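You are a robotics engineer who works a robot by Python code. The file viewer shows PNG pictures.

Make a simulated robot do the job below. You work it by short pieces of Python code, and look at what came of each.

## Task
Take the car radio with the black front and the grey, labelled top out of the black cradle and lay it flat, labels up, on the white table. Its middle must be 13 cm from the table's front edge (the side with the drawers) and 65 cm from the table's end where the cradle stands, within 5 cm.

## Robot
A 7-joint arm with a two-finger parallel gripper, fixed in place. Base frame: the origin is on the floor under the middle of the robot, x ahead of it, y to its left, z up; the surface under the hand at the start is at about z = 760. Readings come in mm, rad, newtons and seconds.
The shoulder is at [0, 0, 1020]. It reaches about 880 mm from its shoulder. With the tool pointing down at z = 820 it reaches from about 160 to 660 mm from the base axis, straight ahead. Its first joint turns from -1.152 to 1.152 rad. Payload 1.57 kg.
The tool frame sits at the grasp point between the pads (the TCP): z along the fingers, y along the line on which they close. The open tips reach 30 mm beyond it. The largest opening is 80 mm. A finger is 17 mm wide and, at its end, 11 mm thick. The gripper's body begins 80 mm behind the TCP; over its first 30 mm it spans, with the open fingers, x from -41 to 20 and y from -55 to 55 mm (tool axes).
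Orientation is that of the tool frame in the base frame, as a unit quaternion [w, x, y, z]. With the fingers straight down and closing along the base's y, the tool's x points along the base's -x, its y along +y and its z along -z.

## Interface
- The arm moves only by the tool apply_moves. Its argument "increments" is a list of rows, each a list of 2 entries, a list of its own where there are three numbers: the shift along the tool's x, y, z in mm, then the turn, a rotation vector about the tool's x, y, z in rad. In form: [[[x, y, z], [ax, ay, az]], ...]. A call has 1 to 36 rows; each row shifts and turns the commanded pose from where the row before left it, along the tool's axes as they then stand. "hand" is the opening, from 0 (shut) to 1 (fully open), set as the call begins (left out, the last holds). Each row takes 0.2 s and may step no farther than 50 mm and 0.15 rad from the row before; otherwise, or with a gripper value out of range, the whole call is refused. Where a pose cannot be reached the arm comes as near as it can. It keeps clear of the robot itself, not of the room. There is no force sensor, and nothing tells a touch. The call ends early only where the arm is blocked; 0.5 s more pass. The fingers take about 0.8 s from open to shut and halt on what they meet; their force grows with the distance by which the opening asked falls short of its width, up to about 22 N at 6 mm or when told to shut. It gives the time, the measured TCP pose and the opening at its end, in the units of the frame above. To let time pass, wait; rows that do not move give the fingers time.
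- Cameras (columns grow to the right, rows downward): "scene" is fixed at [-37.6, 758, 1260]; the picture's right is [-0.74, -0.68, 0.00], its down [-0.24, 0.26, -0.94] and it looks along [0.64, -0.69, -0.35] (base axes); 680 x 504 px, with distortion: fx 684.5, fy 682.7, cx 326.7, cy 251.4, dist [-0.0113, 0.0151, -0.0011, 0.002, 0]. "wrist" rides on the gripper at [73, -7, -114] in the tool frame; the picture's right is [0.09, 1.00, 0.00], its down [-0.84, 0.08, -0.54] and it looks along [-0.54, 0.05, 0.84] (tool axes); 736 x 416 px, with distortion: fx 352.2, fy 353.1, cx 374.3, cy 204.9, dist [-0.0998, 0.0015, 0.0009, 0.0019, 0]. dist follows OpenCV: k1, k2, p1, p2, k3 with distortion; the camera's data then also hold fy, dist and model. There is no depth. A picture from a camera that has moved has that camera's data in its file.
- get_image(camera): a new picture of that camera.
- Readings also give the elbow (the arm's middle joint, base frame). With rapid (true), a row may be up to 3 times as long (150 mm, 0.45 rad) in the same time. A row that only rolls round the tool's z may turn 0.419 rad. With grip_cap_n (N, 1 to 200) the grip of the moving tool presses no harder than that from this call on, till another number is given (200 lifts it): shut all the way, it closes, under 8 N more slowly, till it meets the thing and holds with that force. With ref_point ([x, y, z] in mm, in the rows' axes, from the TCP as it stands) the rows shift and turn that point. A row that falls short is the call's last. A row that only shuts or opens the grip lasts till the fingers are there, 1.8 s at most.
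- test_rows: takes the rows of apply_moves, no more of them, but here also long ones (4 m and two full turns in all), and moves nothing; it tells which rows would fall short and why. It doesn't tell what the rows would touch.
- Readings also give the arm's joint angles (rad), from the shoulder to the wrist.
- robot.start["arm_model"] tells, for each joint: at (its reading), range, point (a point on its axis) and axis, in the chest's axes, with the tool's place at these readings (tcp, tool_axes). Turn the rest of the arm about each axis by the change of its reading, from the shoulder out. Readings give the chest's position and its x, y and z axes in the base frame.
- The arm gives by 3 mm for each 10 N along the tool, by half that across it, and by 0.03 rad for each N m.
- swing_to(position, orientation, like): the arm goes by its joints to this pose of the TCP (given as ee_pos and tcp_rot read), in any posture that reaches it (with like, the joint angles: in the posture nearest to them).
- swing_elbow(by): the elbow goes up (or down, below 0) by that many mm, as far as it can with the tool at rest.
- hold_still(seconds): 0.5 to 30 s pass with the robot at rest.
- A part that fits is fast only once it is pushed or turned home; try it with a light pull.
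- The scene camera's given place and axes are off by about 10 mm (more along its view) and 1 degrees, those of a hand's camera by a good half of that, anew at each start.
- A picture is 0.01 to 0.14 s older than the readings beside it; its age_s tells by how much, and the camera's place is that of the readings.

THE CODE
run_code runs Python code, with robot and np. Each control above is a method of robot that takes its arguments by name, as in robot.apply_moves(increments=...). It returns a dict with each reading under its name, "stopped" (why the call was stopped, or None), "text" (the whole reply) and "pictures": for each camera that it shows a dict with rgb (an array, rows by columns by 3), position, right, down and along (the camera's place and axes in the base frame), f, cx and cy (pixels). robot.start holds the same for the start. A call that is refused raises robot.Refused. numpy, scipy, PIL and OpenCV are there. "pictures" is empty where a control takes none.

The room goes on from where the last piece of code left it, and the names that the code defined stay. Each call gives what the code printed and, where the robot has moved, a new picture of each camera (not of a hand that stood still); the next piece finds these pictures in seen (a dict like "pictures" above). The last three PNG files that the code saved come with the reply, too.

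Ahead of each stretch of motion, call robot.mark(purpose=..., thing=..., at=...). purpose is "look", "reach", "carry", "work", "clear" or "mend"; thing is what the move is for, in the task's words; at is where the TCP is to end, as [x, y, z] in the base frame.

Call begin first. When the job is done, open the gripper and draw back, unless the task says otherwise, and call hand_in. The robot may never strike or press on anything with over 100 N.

Request:
begin()

```text
The code runs in /workdir/runs/start0.
time_s: 0.0
ee_pos: [386.1, 124.2, 1094.2]
tcp_rot: [0.0, 0.0, 1.0, -0.001]
width: 80.1
joint angles: [-0.312, 0.178, 0.148, 1.527, 0.0, 1.29, 0.312]
elbow: [113.7, 39.6, 1368.4]
chest position: [1.3, 0.9, 1020.3]
chest axes: [[1.0, 0.0004, 0.0], [-0.0004, 1.0, 0.0], [0.0, 0.0, 1.0]]
at 0 s; pictures: scene, wrist
```

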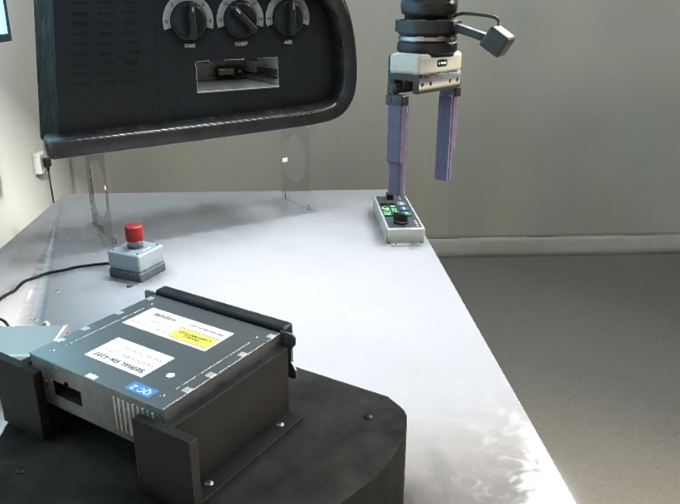

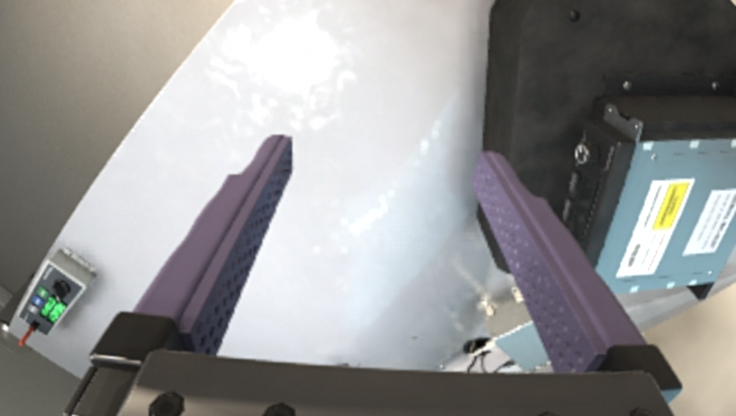

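```python
import pprint
s=robot.start
for k,v in s.items():
    if k!='pictures': print(k, ':', v)
for c,p in s['pictures'].items():
    print(c,{k:v for k,v in p.items() if k!='rgb'})
from PIL import Image
import cv2
def save(rgb,name,box=None,sc=2):
    im=Image.fromarray(rgb)
    if box: im=im.crop(box)
    im=im.resize((int(im.width*sc),int(im.height*sc)),Image.LANCZOS); im.save(name)
save(s['pictures']['scene']['rgb'],'scene0.png')
save(s['pictures']['wrist']['rgb'],'wrist0.png')
print([m for m in dir(robot) if not m.startswith('_')])
```

```text
stopped : None
text : time_s: 0.0
ee_pos: [386.1, 124.2, 1094.2]
tcp_rot: [0.0, 0.0, 1.0, -0.001]
width: 80.1
joint angles: [-0.312, 0.178, 0.148, 1.527, 0.0, 1.29, 0.312]
elbow: [113.7, 39.6, 1368.4]
chest position: [1.3, 0.9, 1020.3]
chest axes: [[1.0, 0.0004, 0.0], [-0.0004, 1.0, 0.0], [0.0, 0.0, 1.0]]
time_s : 0.0
ee_pos : [386.1, 124.2, 1094.2]
tcp_rot : [0.0, 0.0, 1.0, -0.001]
width : 80.1
joint angles : [-0.312, 0.178, 0.148, 1.527, 0.0, 1.29, 0.312]
elbow : [113.7, 39.6, 1368.4]
chest position : [1.3, 0.9, 1020.3]
chest axes : [[1.0, 0.0004, 0.0], [-0.0004, 1.0, 0.0], [0.0, 0.0, 1.0]]
arm_model : {'at': [-0.31206, 0.17733, 0.14835, 1.52681, 0.0, 1.2891, 0.31172], 'range': [[-1.11701, 1.11701], [-1.46608, 2.05949], [-0.45379, 1.65806], [0.03491, 2.56563], [-2.86234, 2.86234], [-2.00713, 2.00713], [-3.00197, 3.00197]], 'point': [[0.0, 0.0, -118.0], [0.0, 0.0, 0.0], [31.0, 10.0, 181.9], [113.1, 36.5, 347.8], [205.7, 66.3, 349.5], [386.2, 124.6, 294.6], [386.2, 124.6, 228.6]], 'axis': [[0.0, 0.0, -1.0], [-0.307, 0.9517, 0.0], [-0.307, 0.9517, 0.0], [-0.307, 0.9517, 0.0], [0.9142, 0.2949, -0.278], [-0.307, 0.9517, -0.0001], [0.0, -0.0001, -1.0]], 'slides': [False, False, False, False, False, False, False], 'tcp': [386.2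, 124.5, 73.6], 'tool_axes': [[-1.0, -0.0004, 0.0], [-0.0004, 1.0, -0.0001], [0.0, -0.0001, -1.0]]}
scene {'position': array([ -37.6,  758. , 1260. ]), 'right': array([-0.7351, -0.6779,  0.    ]), 'down': array([-0.2363,  0.2563, -0.9373]), 'along': array([ 0.6354, -0.689 , -0.3486]), 'f': 684.5, 'cx': 326.7, 'cy': 251.4, 'fy': 682.7, 'dist': array([-0.0113,  0.0151, -0.0011,  0.002 ,  0.    ]), 'model': 'radial', 'age_s': 0.046}
wrist {'position': array([ 313.8,  117.4, 1206.9]), 'right': array([-9.350e-02,  9.956e-01,  5.000e-04]), 'down': array([0.8361, 0.0783, 0.543 ]), 'along': array([ 0.5405,  0.0512, -0.8398]), 'f': 352.2, 'cx': 374.3, 'cy': 204.9, 'fy': 353.1, 'dist': array([-0.0998,  0.0015,  0.0009,  0.0019,  0.    ]), 'model': 'radial', 'age_s': 0.024}
['Refused', 'start']
at 0 s; pictures: scene0.png, wrist0.png
```

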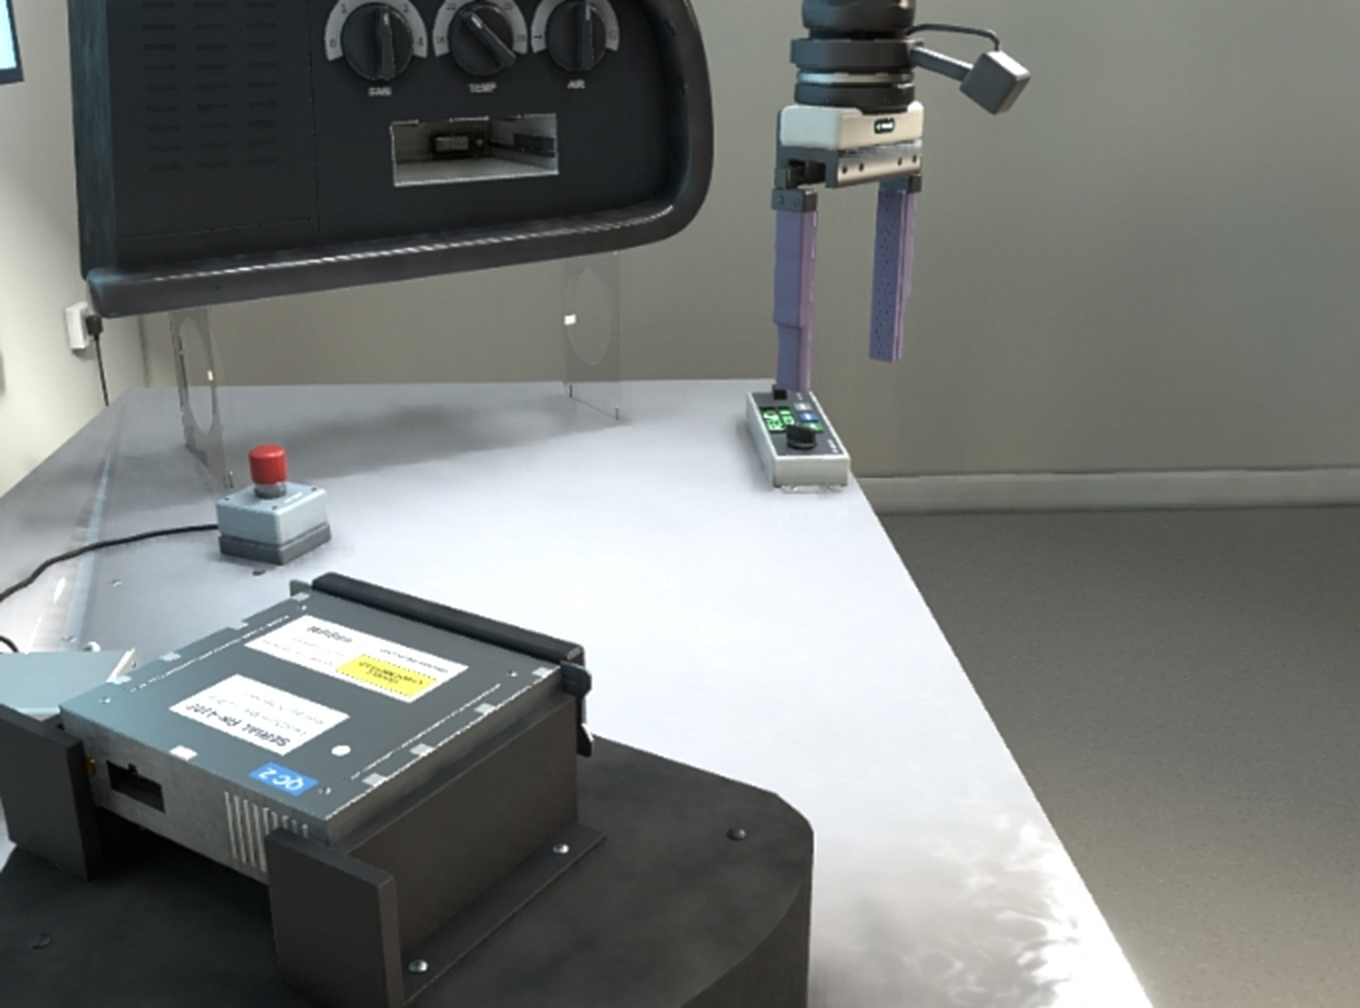

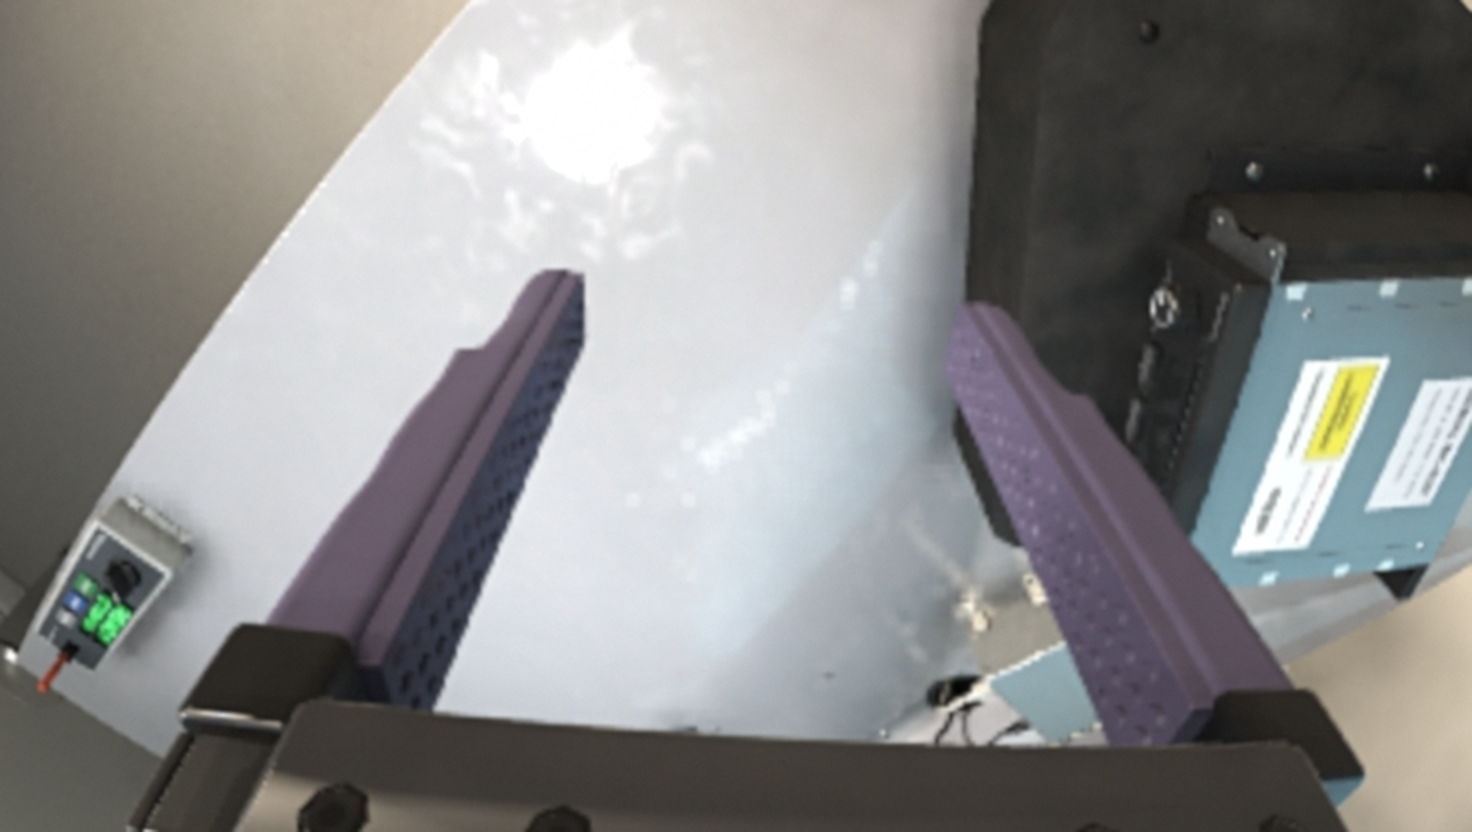

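```python
from scipy.spatial.transform import Rotation as Rot
np.set_printoptions(precision=1,suppress=True)
def KD(p): return np.array([[p['f'],0,p['cx']],[0,p['fy'],p['cy']],[0,0,1.]]), np.array(p['dist'],float)
def Rc(p): return np.array([p['right'],p['down'],p['along']],float)
def ray(p,uv):
    K,D=KD(p)
    x=cv2.undistortPointsIter(np.array([[uv]],float),K,D,None,None,(3,100,1e-9))[0,0]
    d=Rc(p).T@np.array([x[0],x[1],1]); return np.array(p['position'],float),d/np.linalg.norm(d)
def onz(p,uv,z):
    o,d=ray(p,uv); return o+d*(z-o[2])/d[2]
def proj(p,X):
    K,D=KD(p); X=np.atleast_2d(np.array(X,float)); Xc=(X-p['position'])@Rc(p).T
    return cv2.projectPoints(Xc,np.zeros(3),np.zeros(3),K,D)[0][:,0]
def tri(*obs):
    A=np.zeros((3,3));b=np.zeros(3);L=[]
    for p,uv in obs:
        o,d=ray(p,uv);M=np.eye(3)-np.outer(d,d);A+=M;b+=M@o;L.append((o,M))
    X=np.linalg.solve(A,b); return X,[round(float(np.linalg.norm(M@(X-o))),1) for o,M in L]
S0=s['pictures']['scene'];W0=s['pictures']['wrist']
print('front edge scene')
for uv in [(425,237),(480,338),(525,415),(575,503)]: print(onz(S0,uv,760))
print('front edge wrist')
for uv in [(235,0),(165,90),(100,176),(55,240)]: print(onz(W0,uv,760))
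print('far end'); 
for uv in [(66,194),(200,192),(385,189)]: print(onz(S0,uv,760))
print('back edge'); 
for uv in [(66,194),(0,247)]: print(onz(S0,uv,760))
print('wrist right end')
for uv in [(736,272),(690,306),(645,331)]: print(onz(W0,uv,760))
for uv in [(728,0),(736,6)]: print(onz(W0,uv,760))
save(S0['rgb'],'a.png',(0,260,340,504),4)
save(W0['rgb'],'b.png',(470,0,736,380),4)
```

```text
front edge scene
[ 775.6 -445.7  760. ]
[ 433.8 -106.3  760. ]
[281.3  39.8 760. ]
[165.  153.3 760. ]
front edge wrist
[338.3 -40.9 760. ]
[ 449.3 -144.6  760. ]
[ 587.8 -282.3  760. ]
[ 730.5 -428.   760. ]
far end
[1697.9  -78.9  760. ]
[1445.9 -338.7  760. ]
[1092.6 -706.2  760. ]
back edge
[1697.9  -78.9  760. ]
[1405.6  224.8  760. ]
wrist right end
[693.7 893.1 760. ]
[792.  834.1 760. ]
[872.2 764.3 760. ]
[247.5 565.2 760. ]
[250.2 583.  760. ]
at 0 s; pictures: a.png, b.png
```

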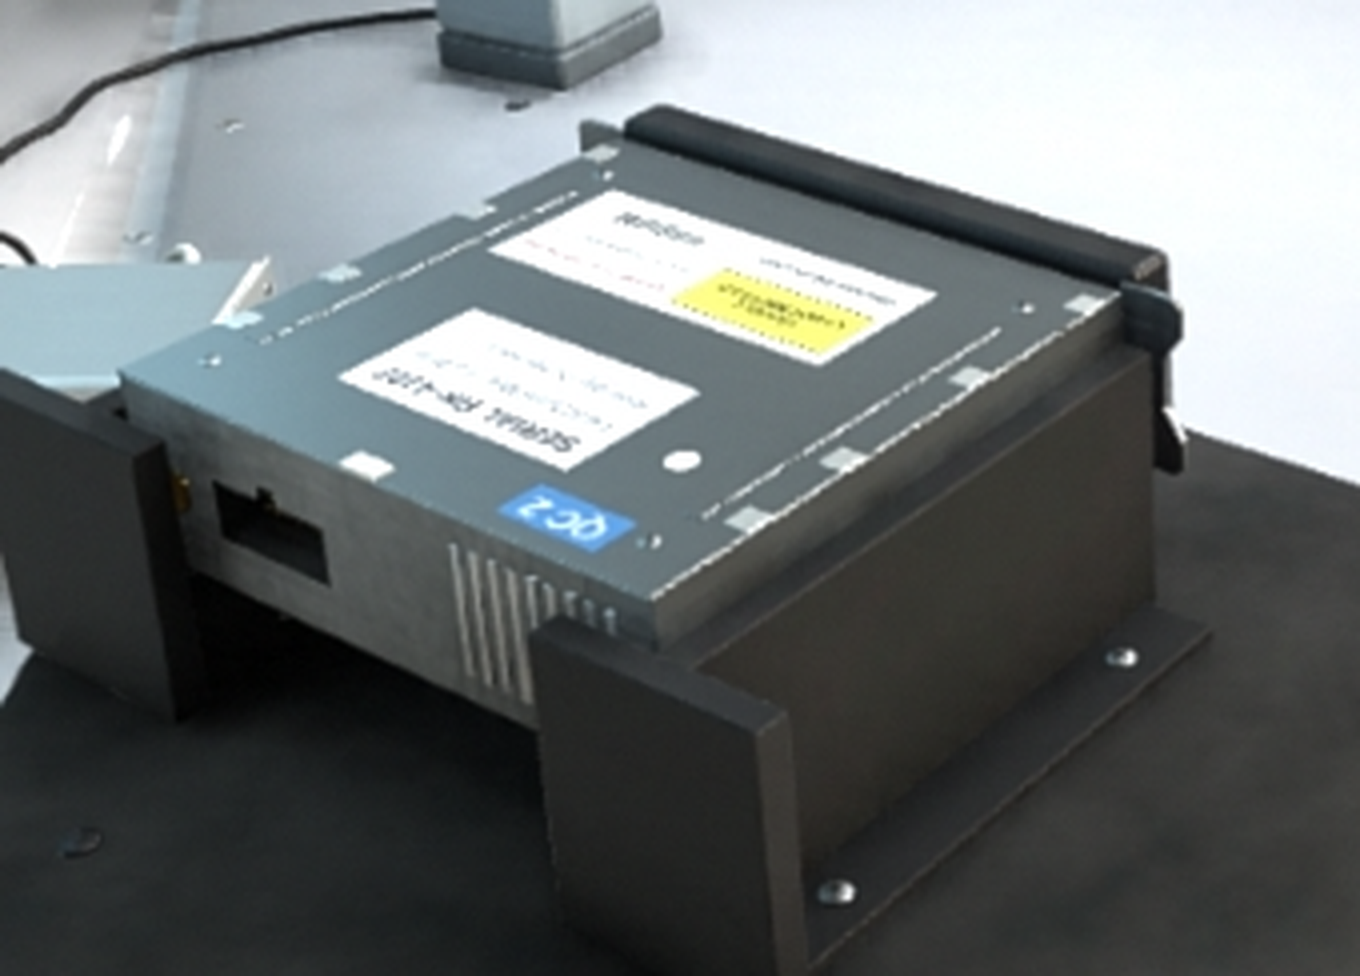

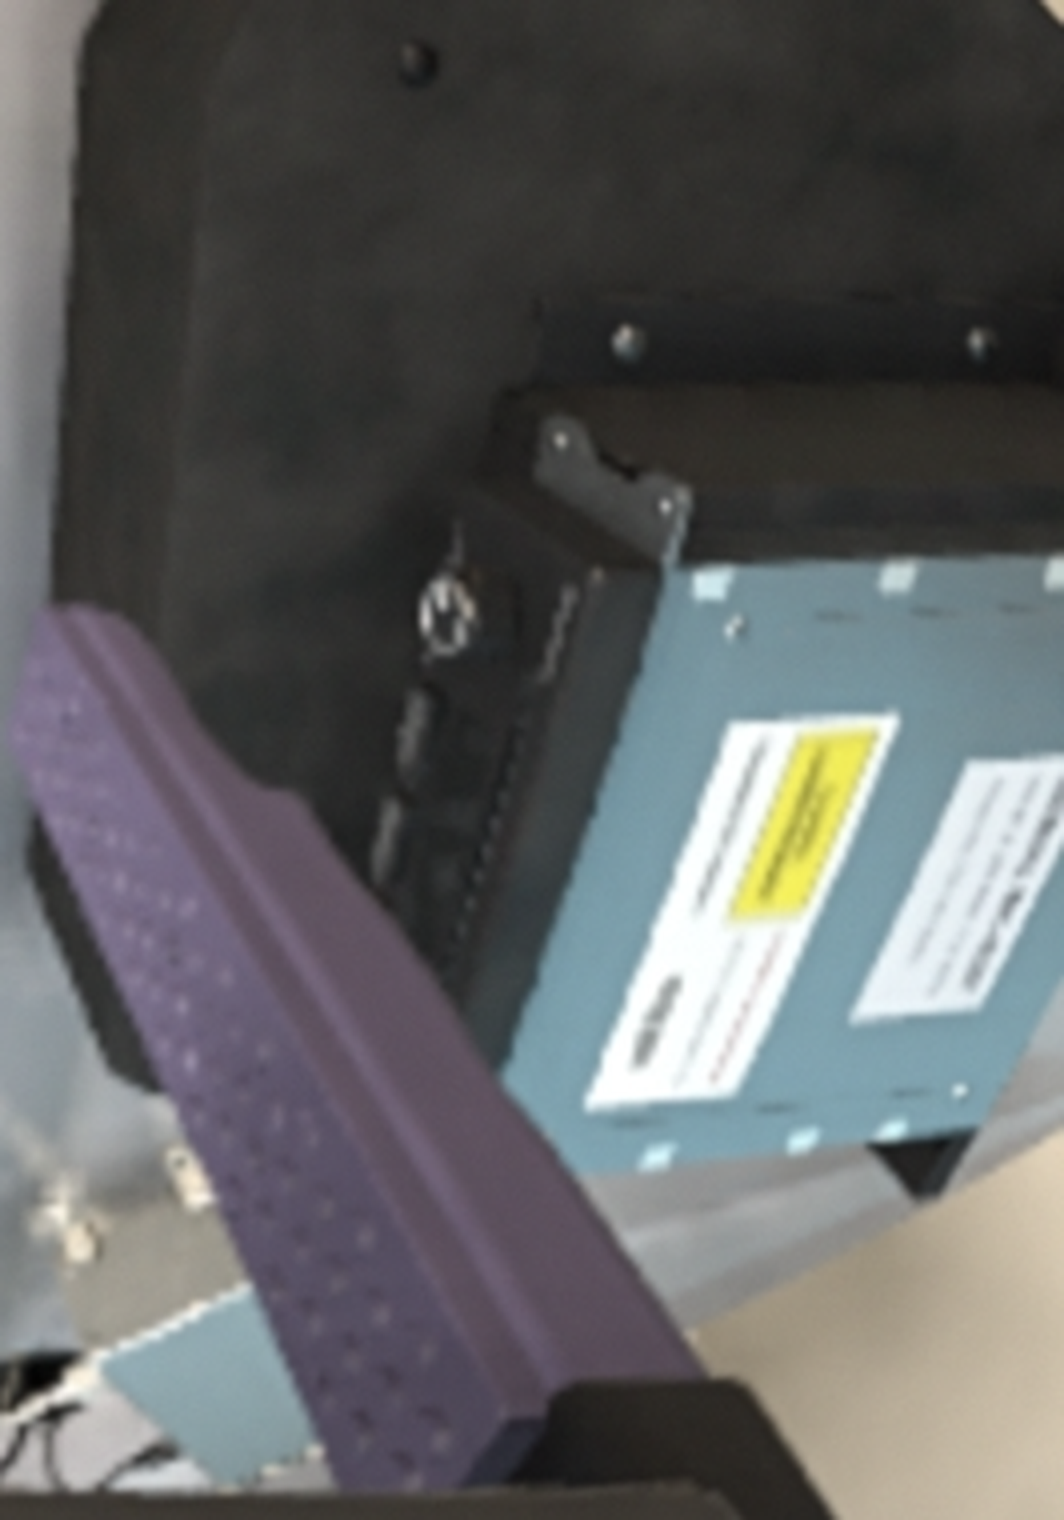

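```python
def a(u,v): return (u/4-0.375,260+v/4-0.375)
def b(u,v): return (470+u/4-0.375,v/4-0.375)
pairs={'big FN':((938,294),(730,722)),'big RN':((822,366),(899,714)),'big RF':((490,251),(735,1097)),'big FF':((612,190),(586,1109)),
'sm FN':((700,393),(968,761)),'sm FF':((475,308),(851,1023)),'sm RF':((338,377),(978,1009)),
'screw top FN':((1025,306),(737,627)),'screw top RF':((210,359),(960,1090)),'flange1':((1122,657),(627,341)),'flange2':((836,892),(980,341)),
'corner RF':((120,372),(976,1128)),'tab1':((1085,303),(711,583)),'tab2':((970,378),(897,577)),'face top N':((1165,255),(597,573))}
for k,(p,q) in pairs.items(): print(k,*tri((S0,a(*p)),(W0,b(*q))))
print('plate screw',*tri((S0,(368,417)),(W0,b(418,62))))
save(S0['rgb'],'a.png',(340,60,530,270),5)
save(W0['rgb'],'b.png',(0,200,150,416),5)
```

```text
big FN [432.6 378.6 950.2] [2.8, 2.8]
big RN [424.4 421.2 951. ] [2.1, 2.1]
big RF [537.9 440.3 951.2] [0.2, 0.2]
big FF [546.  398.  950.4] [0.6, 0.6]
sm FN [433.5 448.7 951.6] [2.1, 2.1]
sm FF [510.3 461.  952.2] [0.2, 0.2]
sm RF [502.9 501.2 952.5] [0.1, 0.1]
screw top FN [411.  368.6 950.3] [3.6, 3.6]
screw top RF [532.3 517.1 952.2] [0.6, 0.6]
flange1 [370.8 375.1 871.7] [5.0, 5.0]
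flange2 [351.6 477.5 874. ] [4.4, 4.4]
corner RF [545.4 533.4 951.7] [0.8, 0.8]
tab1 [402.1 357.2 950. ] [3.5, 3.5]
tab2 [393.7 401.6 950.9] [2.9, 2.9]
face top N [403.1 328.3 952. ] [3.9, 3.9]
plate screw [319.6 301.4 866.9] [6.5, 6.5]
at 0 s; pictures: a.png, b.png
```

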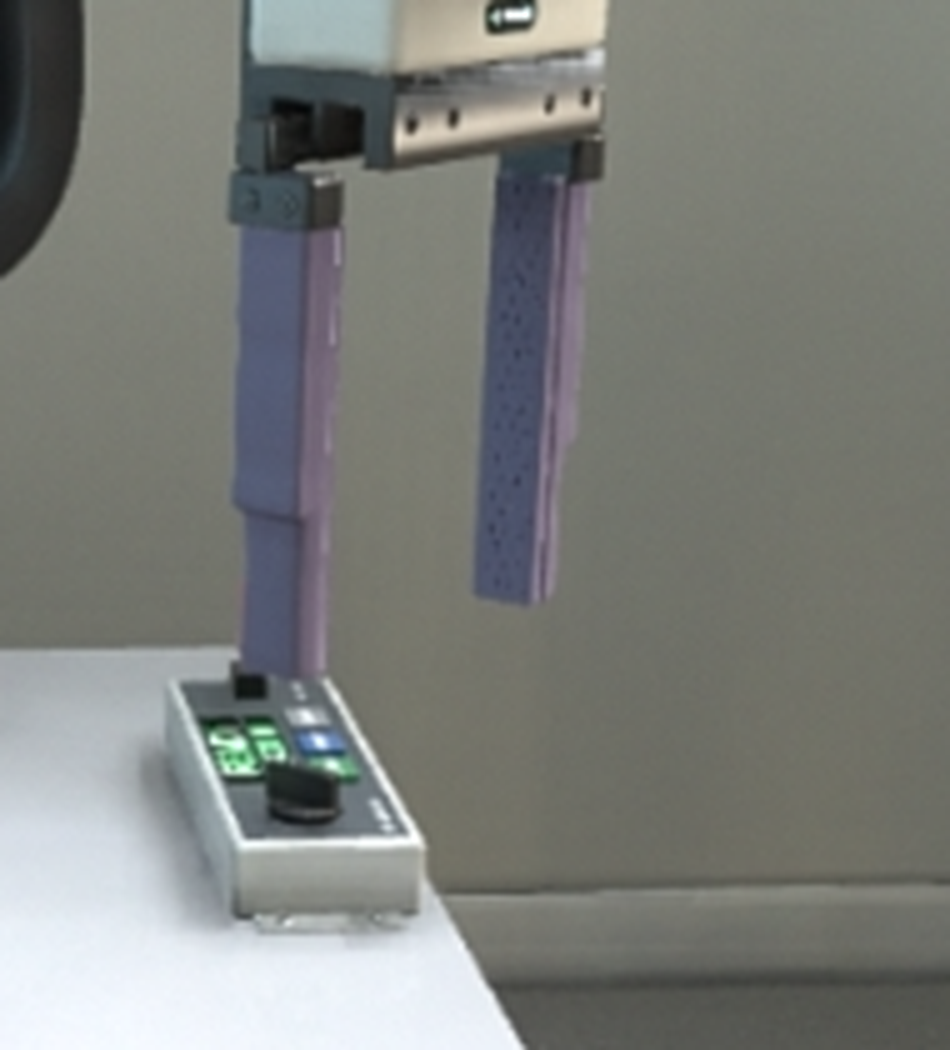

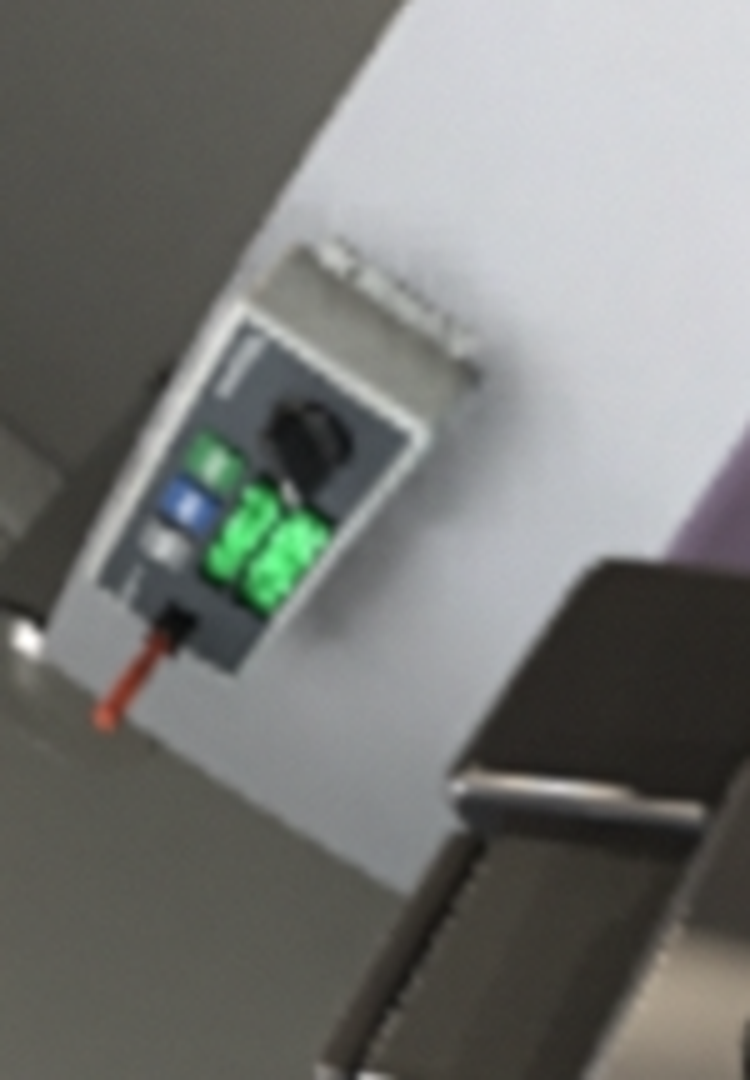

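```python
from scipy.spatial.transform import Slerp
def q2R(q): return Rot.from_quat([q[1],q[2],q[3],q[0]])
def horiz(az,pitch=0,roll=0):
    az=np.radians(az);p=np.radians(pitch)
    z=np.array([np.cos(az)*np.cos(p),np.sin(az)*np.cos(p),-np.sin(p)])
    y=np.array([np.cos(az)*np.sin(p),np.sin(az)*np.sin(p),np.cos(p)])
    return Rot.from_matrix(np.array([np.cross(y,z),y,z]).T)*Rot.from_rotvec([0,0,np.radians(roll)])
cmd=[np.array(s['ee_pos']),q2R(s['tcp_rot'])]
def rows_of(poses,start=None):
    p,R=start or cmd; rows=[]
    for p2,R2 in poses:
        rows.append([list(map(float,R.inv().apply(np.array(p2)-p))),list(map(float,(R.inv()*R2).as_rotvec()))]); p,R=np.array(p2,float),R2
    return rows
print('plate (z=867) scene')
for uv in [(297,368),(388,396),(405,411),(406,420),(395,455),(330,503),(8,425)]: print(uv,onz(S0,uv,867))
print('plate wrist')
for uv in [b(205,90),b(165,600),b(245,0),(728,0),(735,8)]: print(uv,onz(W0,uv,867))
print('table seen',onz(W0,(735,235),760))
print('rear bottom', )
ax=np.array([-0.17,0.985,0]);lat=np.array([0.985,0.17,0])
def onplane(p,uv,n,c):
    o,d=ray(p,uv); return o+d*(c-o@n)/(d@n)
for uv in [(120,372),(652,600),(190,570),(535,728),(400,660)]:
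    X=onplane(S0,a(*uv),ax,432.7); print(uv,X,X@lat)
for uv in [(597,573),(470,485),(660,570)]:
    X=onplane(W0,b(*uv),lat,452); print(uv,X,X@ax)
mid=lat*541+ax*255
print('front mid',mid)
N=np.array([1,1,0])/2**.5;Sd=np.array([1,-1,0])/2**.5
poses=[(mid-ax*80+[0,0,927],horiz(99.8)),(mid+ax*25+[0,0,927],horiz(99.8)),(mid+ax*25+[0,0,1000],horiz(99.8)),
 (N*190+Sd*400+[0,0,900],horiz(45)),(N*190+Sd*400+[0,0,786],horiz(45)),(N*120+Sd*400+[0,0,786],horiz(45)),(N*235+Sd*400+[0,0,786],horiz(45))]
r=robot.test_rows(increments=rows_of(poses));print(r['text'])
```

```text
plate (z=867) scene
(297, 368) [446.6 282.5 867. ]
(388, 396) [335.4 258.7 867. ]
(405, 411) [305.6 269.1 867. ]
(406, 420) [295.5 281.2 867. ]
(395, 455) [269.7 332.8 867. ]
(330, 503) [270.5 420.1 867. ]
(8, 425) [576.4 553.6 867. ]
plate wrist
(520.875, 22.125) [327.3 250.  867. ]
(510.875, 149.625) [449.7 275.6 867. ]
(530.875, -0.375) [307.8 253.9 867. ]
(728, 0) [263.4 458.  867. ]
(735, 8) [267.8 470.9 867. ]
table seen [604.3 815.9 760. ]
rear bottom
(120, 372) [544.8 533.3 951.1] 627.3349821104339
(652, 600) [374.9 504.  951.4] 454.92819436512434
(190, 570) [530.3 530.8 902.7] 612.6314442032746
(535, 728) [414.7 510.9 904.9] 495.3027601373625
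(400, 660) [456.9 518.1 905.8] 538.1392179075843
(597, 573) [401.8 330.7 945.1] 257.42890536179664
(470, 485) [401.9 330.2 892.5] 256.9620942242125
(660, 570) [399.3 345.1 945.1] 271.9898177266971
front mid [489.5 343.1   0. ]
every row is in reach
at 0 s; pictures: scene, wrist
```

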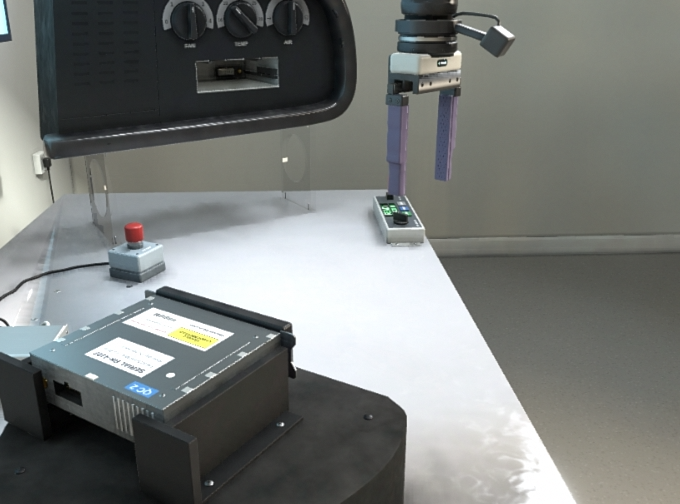

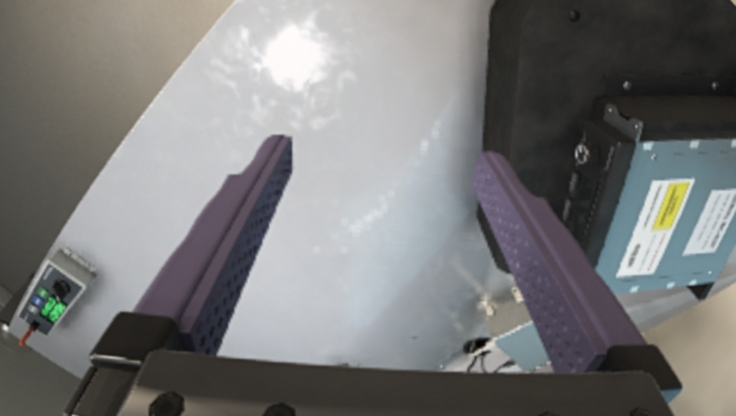

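```python
R0=q2R(s['tcp_rot']);P0=np.array(s['ee_pos'])
camT=R0.inv().apply(W0['position']-P0); camR=Rc(W0)@R0.as_matrix()
def wcam(P,R):
    d=dict(W0); d['position']=P+R.apply(camT); M=camR@R.as_matrix().T
    d['right'],d['down'],d['along']=M; return d
Pst=mid-ax*85+[0,0,926];Rst=horiz(99.8)
sl=Slerp([0,1],Rot.concatenate([R0,Rst]))
for f,P in [(0.3,[405,165,1100]),(0.4,[410,175,1095]),(0.5,[420,190,1080])]:
    c=wcam(np.array(P,float),sl(f)); print(f,c['position'])
    for n in (500,700,900,1000,1140):
        X=N*n+Sd*-250+[0,0,760]; o=c['position']; t=(867-o[2])/(760-o[2]); t2=(950-o[2])/(760-o[2])
        print('  ',n,X,proj(c,X)[0],'z867',(o+(X-o)*t)[:2],'z950',(o+(X-o)*t2)[:2])
    print('  face',proj(c,mid+[0,0,925]))
```

```text
0.3 [ 338.4  104.5 1199.4]
   500 [176.8 530.3 760. ] [515.5 -93. ] z867 [216.1 426.6] z950 [246.7 346.2]
   700 [318.2 671.8 760. ] [550.8  23.4] z867 [323.1 533.6] z950 [327.  426.5]
   900 [459.6 813.2 760. ] [571.  104.5] z867 [430.1 640.6] z950 [407.2 506.7]
   1000 [530.3 883.9 760. ] [577.9 135.5] z867 [483.6 694.1] z950 [447.4 546.9]
   1140 [629.3 982.9 760. ] [585.4 171. ] z867 [558.5 769. ] z950 [503.5 603.1]
  face [[435.3 170. ]]
0.4 [ 345.6   98.8 1184.5]
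   500 [176.8 530.3 760. ] [457.4 -98.6] z867 [219.3 421.6] z950 [252.3 337.2]
   700 [318.2 671.8 760. ] [493.9  17. ] z867 [325.1 527.3] z950 [330.5 415.3]
   900 [459.6 813.2 760. ] [515.4  95.5] z867 [430.9 633.1] z950 [408.6 493.4]
   1000 [530.3 883.9 760. ] [523. 125.] z867 [483.8 686. ] z950 [447.7 532.5]
   1140 [629.3 982.9 760. ] [531.3 158.7] z867 [557.8 760. ] z950 [502.4 587.2]
  face [[396.4 165.8]]
0.5 [ 357.9   99.8 1157.3]
   500 [176.8 530.3 760. ] [ 404.9 -110.5] z867 [225.5 414.4] z950 [263.4 324.4]
   700 [318.2 671.8 760. ] [443.5   9. ] z867 [328.9 517.7] z950 [337.2 398.2]
   900 [459.6 813.2 760. ] [466.4  87.8] z867 [432.2 621.1] z950 [411. 472.]
   1000 [530.3 883.9 760. ] [474.5 116.9] z867 [483.9 672.7] z950 [447.9 508.9]
   1140 [629.3 982.9 760. ] [483.4 149.8] z867 [556.2 745.1] z950 [499.5 560.6]
  face [[362.2 163.9]]
at 0 s; pictures: none, as the robot has not moved
```

```python
shots=[]
def ease(u): return u*u*(3-2*u)
def go(poses,**kw):
    global cmd
    r=robot.apply_moves(increments=rows_of(poses),**kw)
    cmd=[np.array(poses[-1][0],float),poses[-1][1]]
    Rm=q2R(r['tcp_rot'])
    print('stopped',r['stopped'],'t',r['time_s'],'pos',r['ee_pos'],'w',r['width'],'joints',r['joint angles'])
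    print(' pos err',np.array(r['ee_pos'])-cmd[0],'rot err (tool, deg)',np.round(np.degrees((cmd[1].inv()*Rm).as_rotvec()),2).tolist())
    if r['stopped']: print(r['text'])
    return r
def line(P,R,n,e=ease,start=None):
    p0,r0=start or cmd; sl=Slerp([0,1],Rot.concatenate([r0,R]))
    return [(p0+(np.array(P,float)-p0)*e(i/n),sl(e(i/n))) for i in range(1,n+1)]
robot.mark(purpose='reach',thing='car radio',at=[float(v) for v in mid+ax*25+[0,0,926]])
r=go(line([404,178,1096],sl(0.3),5,e=lambda u:0.5*u+0.5*ease(u)),hand=1.0)
W1=robot.get_image(camera='wrist')['pictures']['wrist'];S1=robot.get_image(camera='scene')['pictures']['scene'];r1=r
save(W1['rgb'],'a.png',None,2)
save(W1['rgb'],'b.png',(380,0,736,300),4)
```

```text
stopped None t 1.4 pos [405.1, 177.4, 1094.7] w 80.1 joints [-0.187, 0.222, 0.18, 1.504, 0.501, 1.239, -0.023]
 pos err [ 1.1 -0.6 -1.3] rot err (tool, deg) [0.01, 0.17, -0.2]
at 1 s; pictures: scene, wrist, a.png, b.png
```

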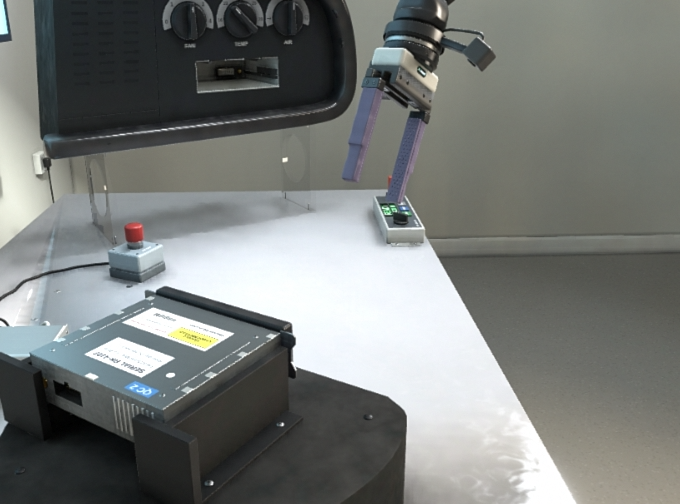

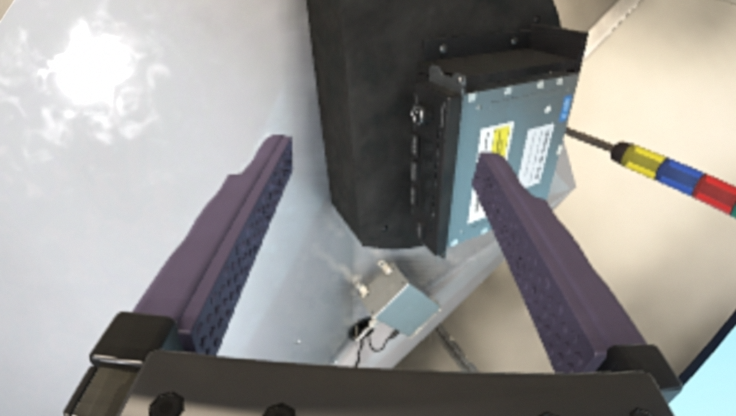

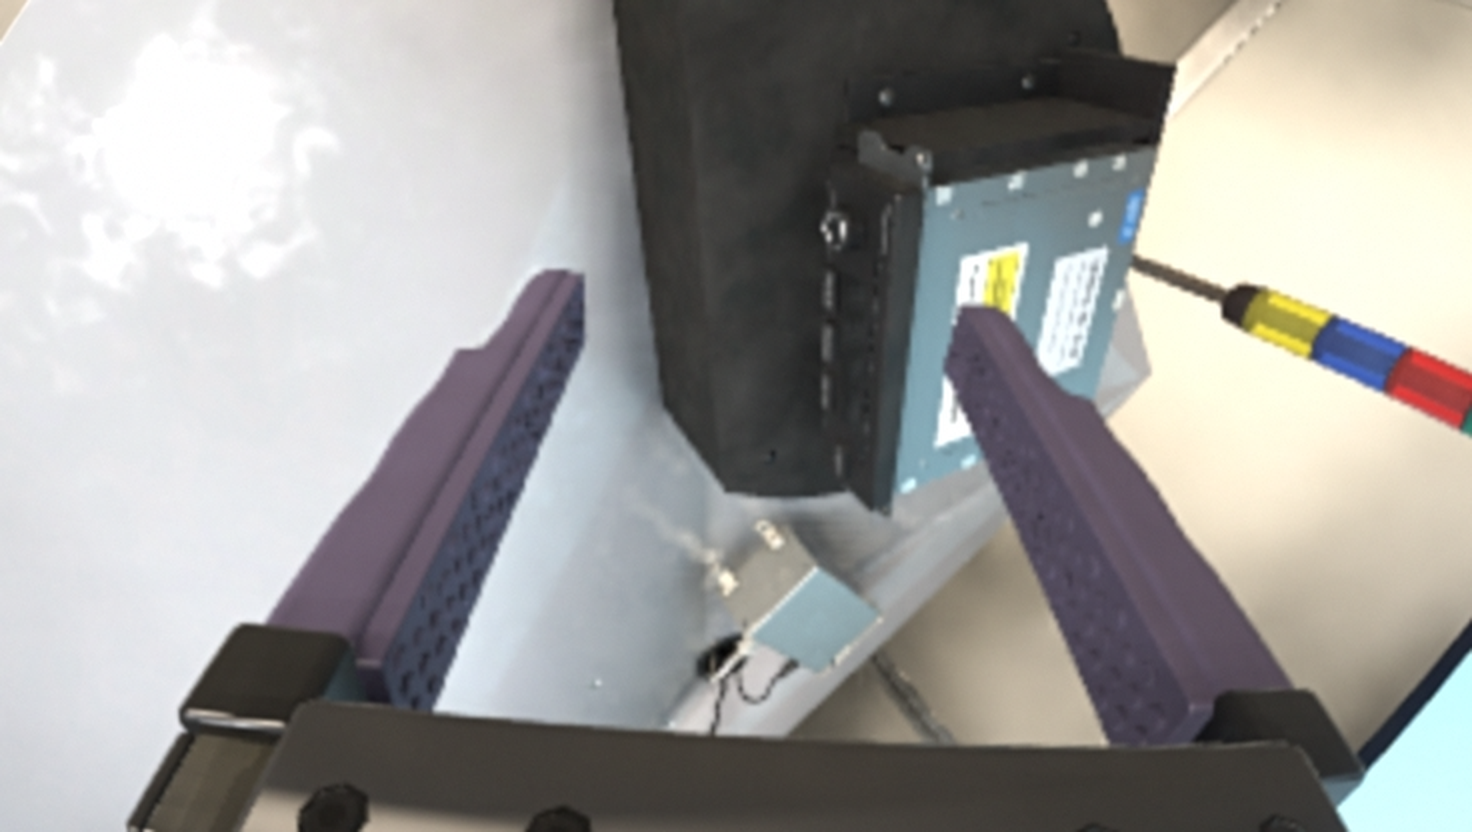

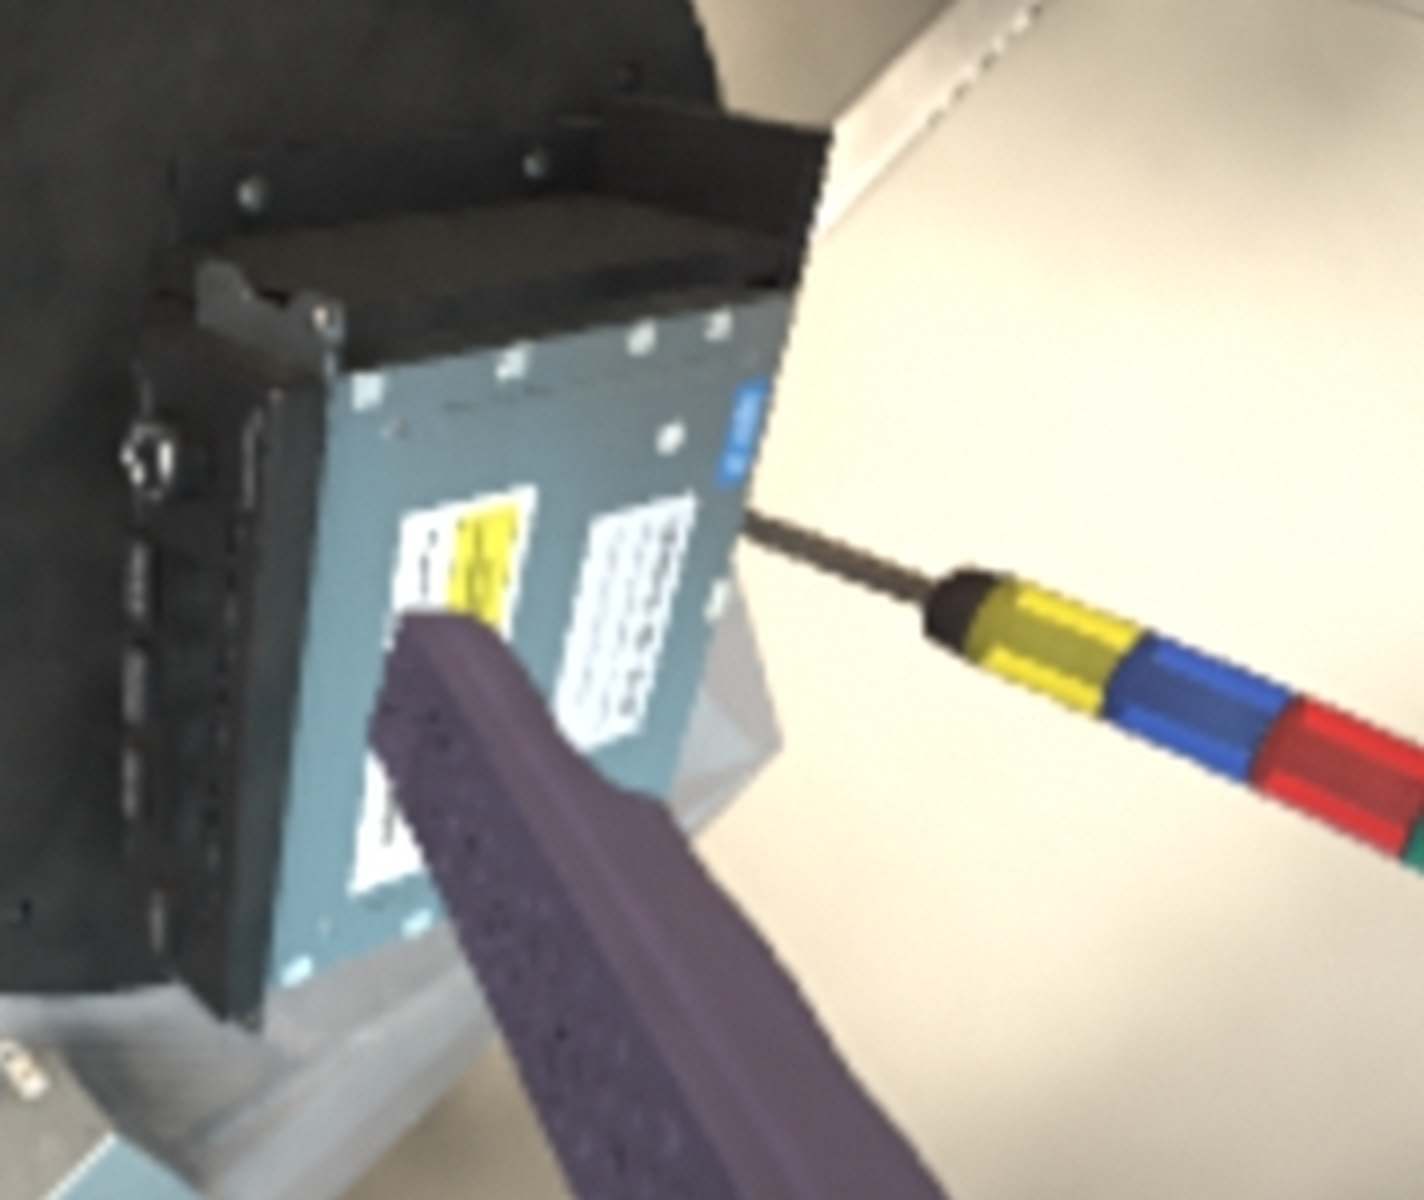

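```python
def c1(u,v): return (380+u/4-0.375,v/4-0.375)
def ns(X): return np.array([X@N,X@Sd,X[2]])
for uv in [c1(783,746),c1(760,660),c1(735,570),c1(695,835),c1(490,1050),c1(400,1140),(395,367),(0,22),(13,0)]:
    X=onz(W1,uv,760);print(uv,X,ns(X))
print({k:v for k,v in W1.items() if k!='rgb'})
save(S1['rgb'],'a.png',(0,180,240,400),5)
save(W1['rgb'],'b.png',(280,220,500,380),6)
save(W0['rgb'],'c.png',(390,240,610,380),6)
```

```text
(575.375, 186.125) [664.1 965.7 760. ] [1152.5 -213.3  760. ]
(569.625, 164.625) [598.9 899.3 760. ] [1059.4 -212.4  760. ]
(563.375, 142.125) [539.9 839.1 760. ] [ 975.1 -211.5  760. ]
(553.375, 208.375) [720.8 907.3 760. ] [1151.2 -131.9  760. ]
(502.125, 262.125) [859.6 781.  760. ] [1160.1   55.6  760. ]
(479.625, 284.625) [917.8 725.2 760. ] [1161.8  136.2  760. ]
(395, 367) [1140.5  513.6  760. ] [1169.6  443.3  760. ]
(0, 22) [357.6 -60.7 760. ] [210.  295.8 760. ]
(13, 0) [338.8 -44.3 760. ] [208.2 270.9 760. ]
{'position': array([ 337.7,  117.3, 1195.7]), 'right': array([-0.1,  0.9,  0.5]), 'down': array([ 0.9, -0.1,  0.5]), 'along': array([ 0.5,  0.5, -0.7]), 'f': 352.2, 'cx': 374.3, 'cy': 204.9, 'fy': 353.1, 'dist': array([-0.1,  0. ,  0. ,  0. ,  0. ]), 'model': 'radial', 'age_s': 0.019}
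at 1 s; pictures: a.png, b.png, c.png
```

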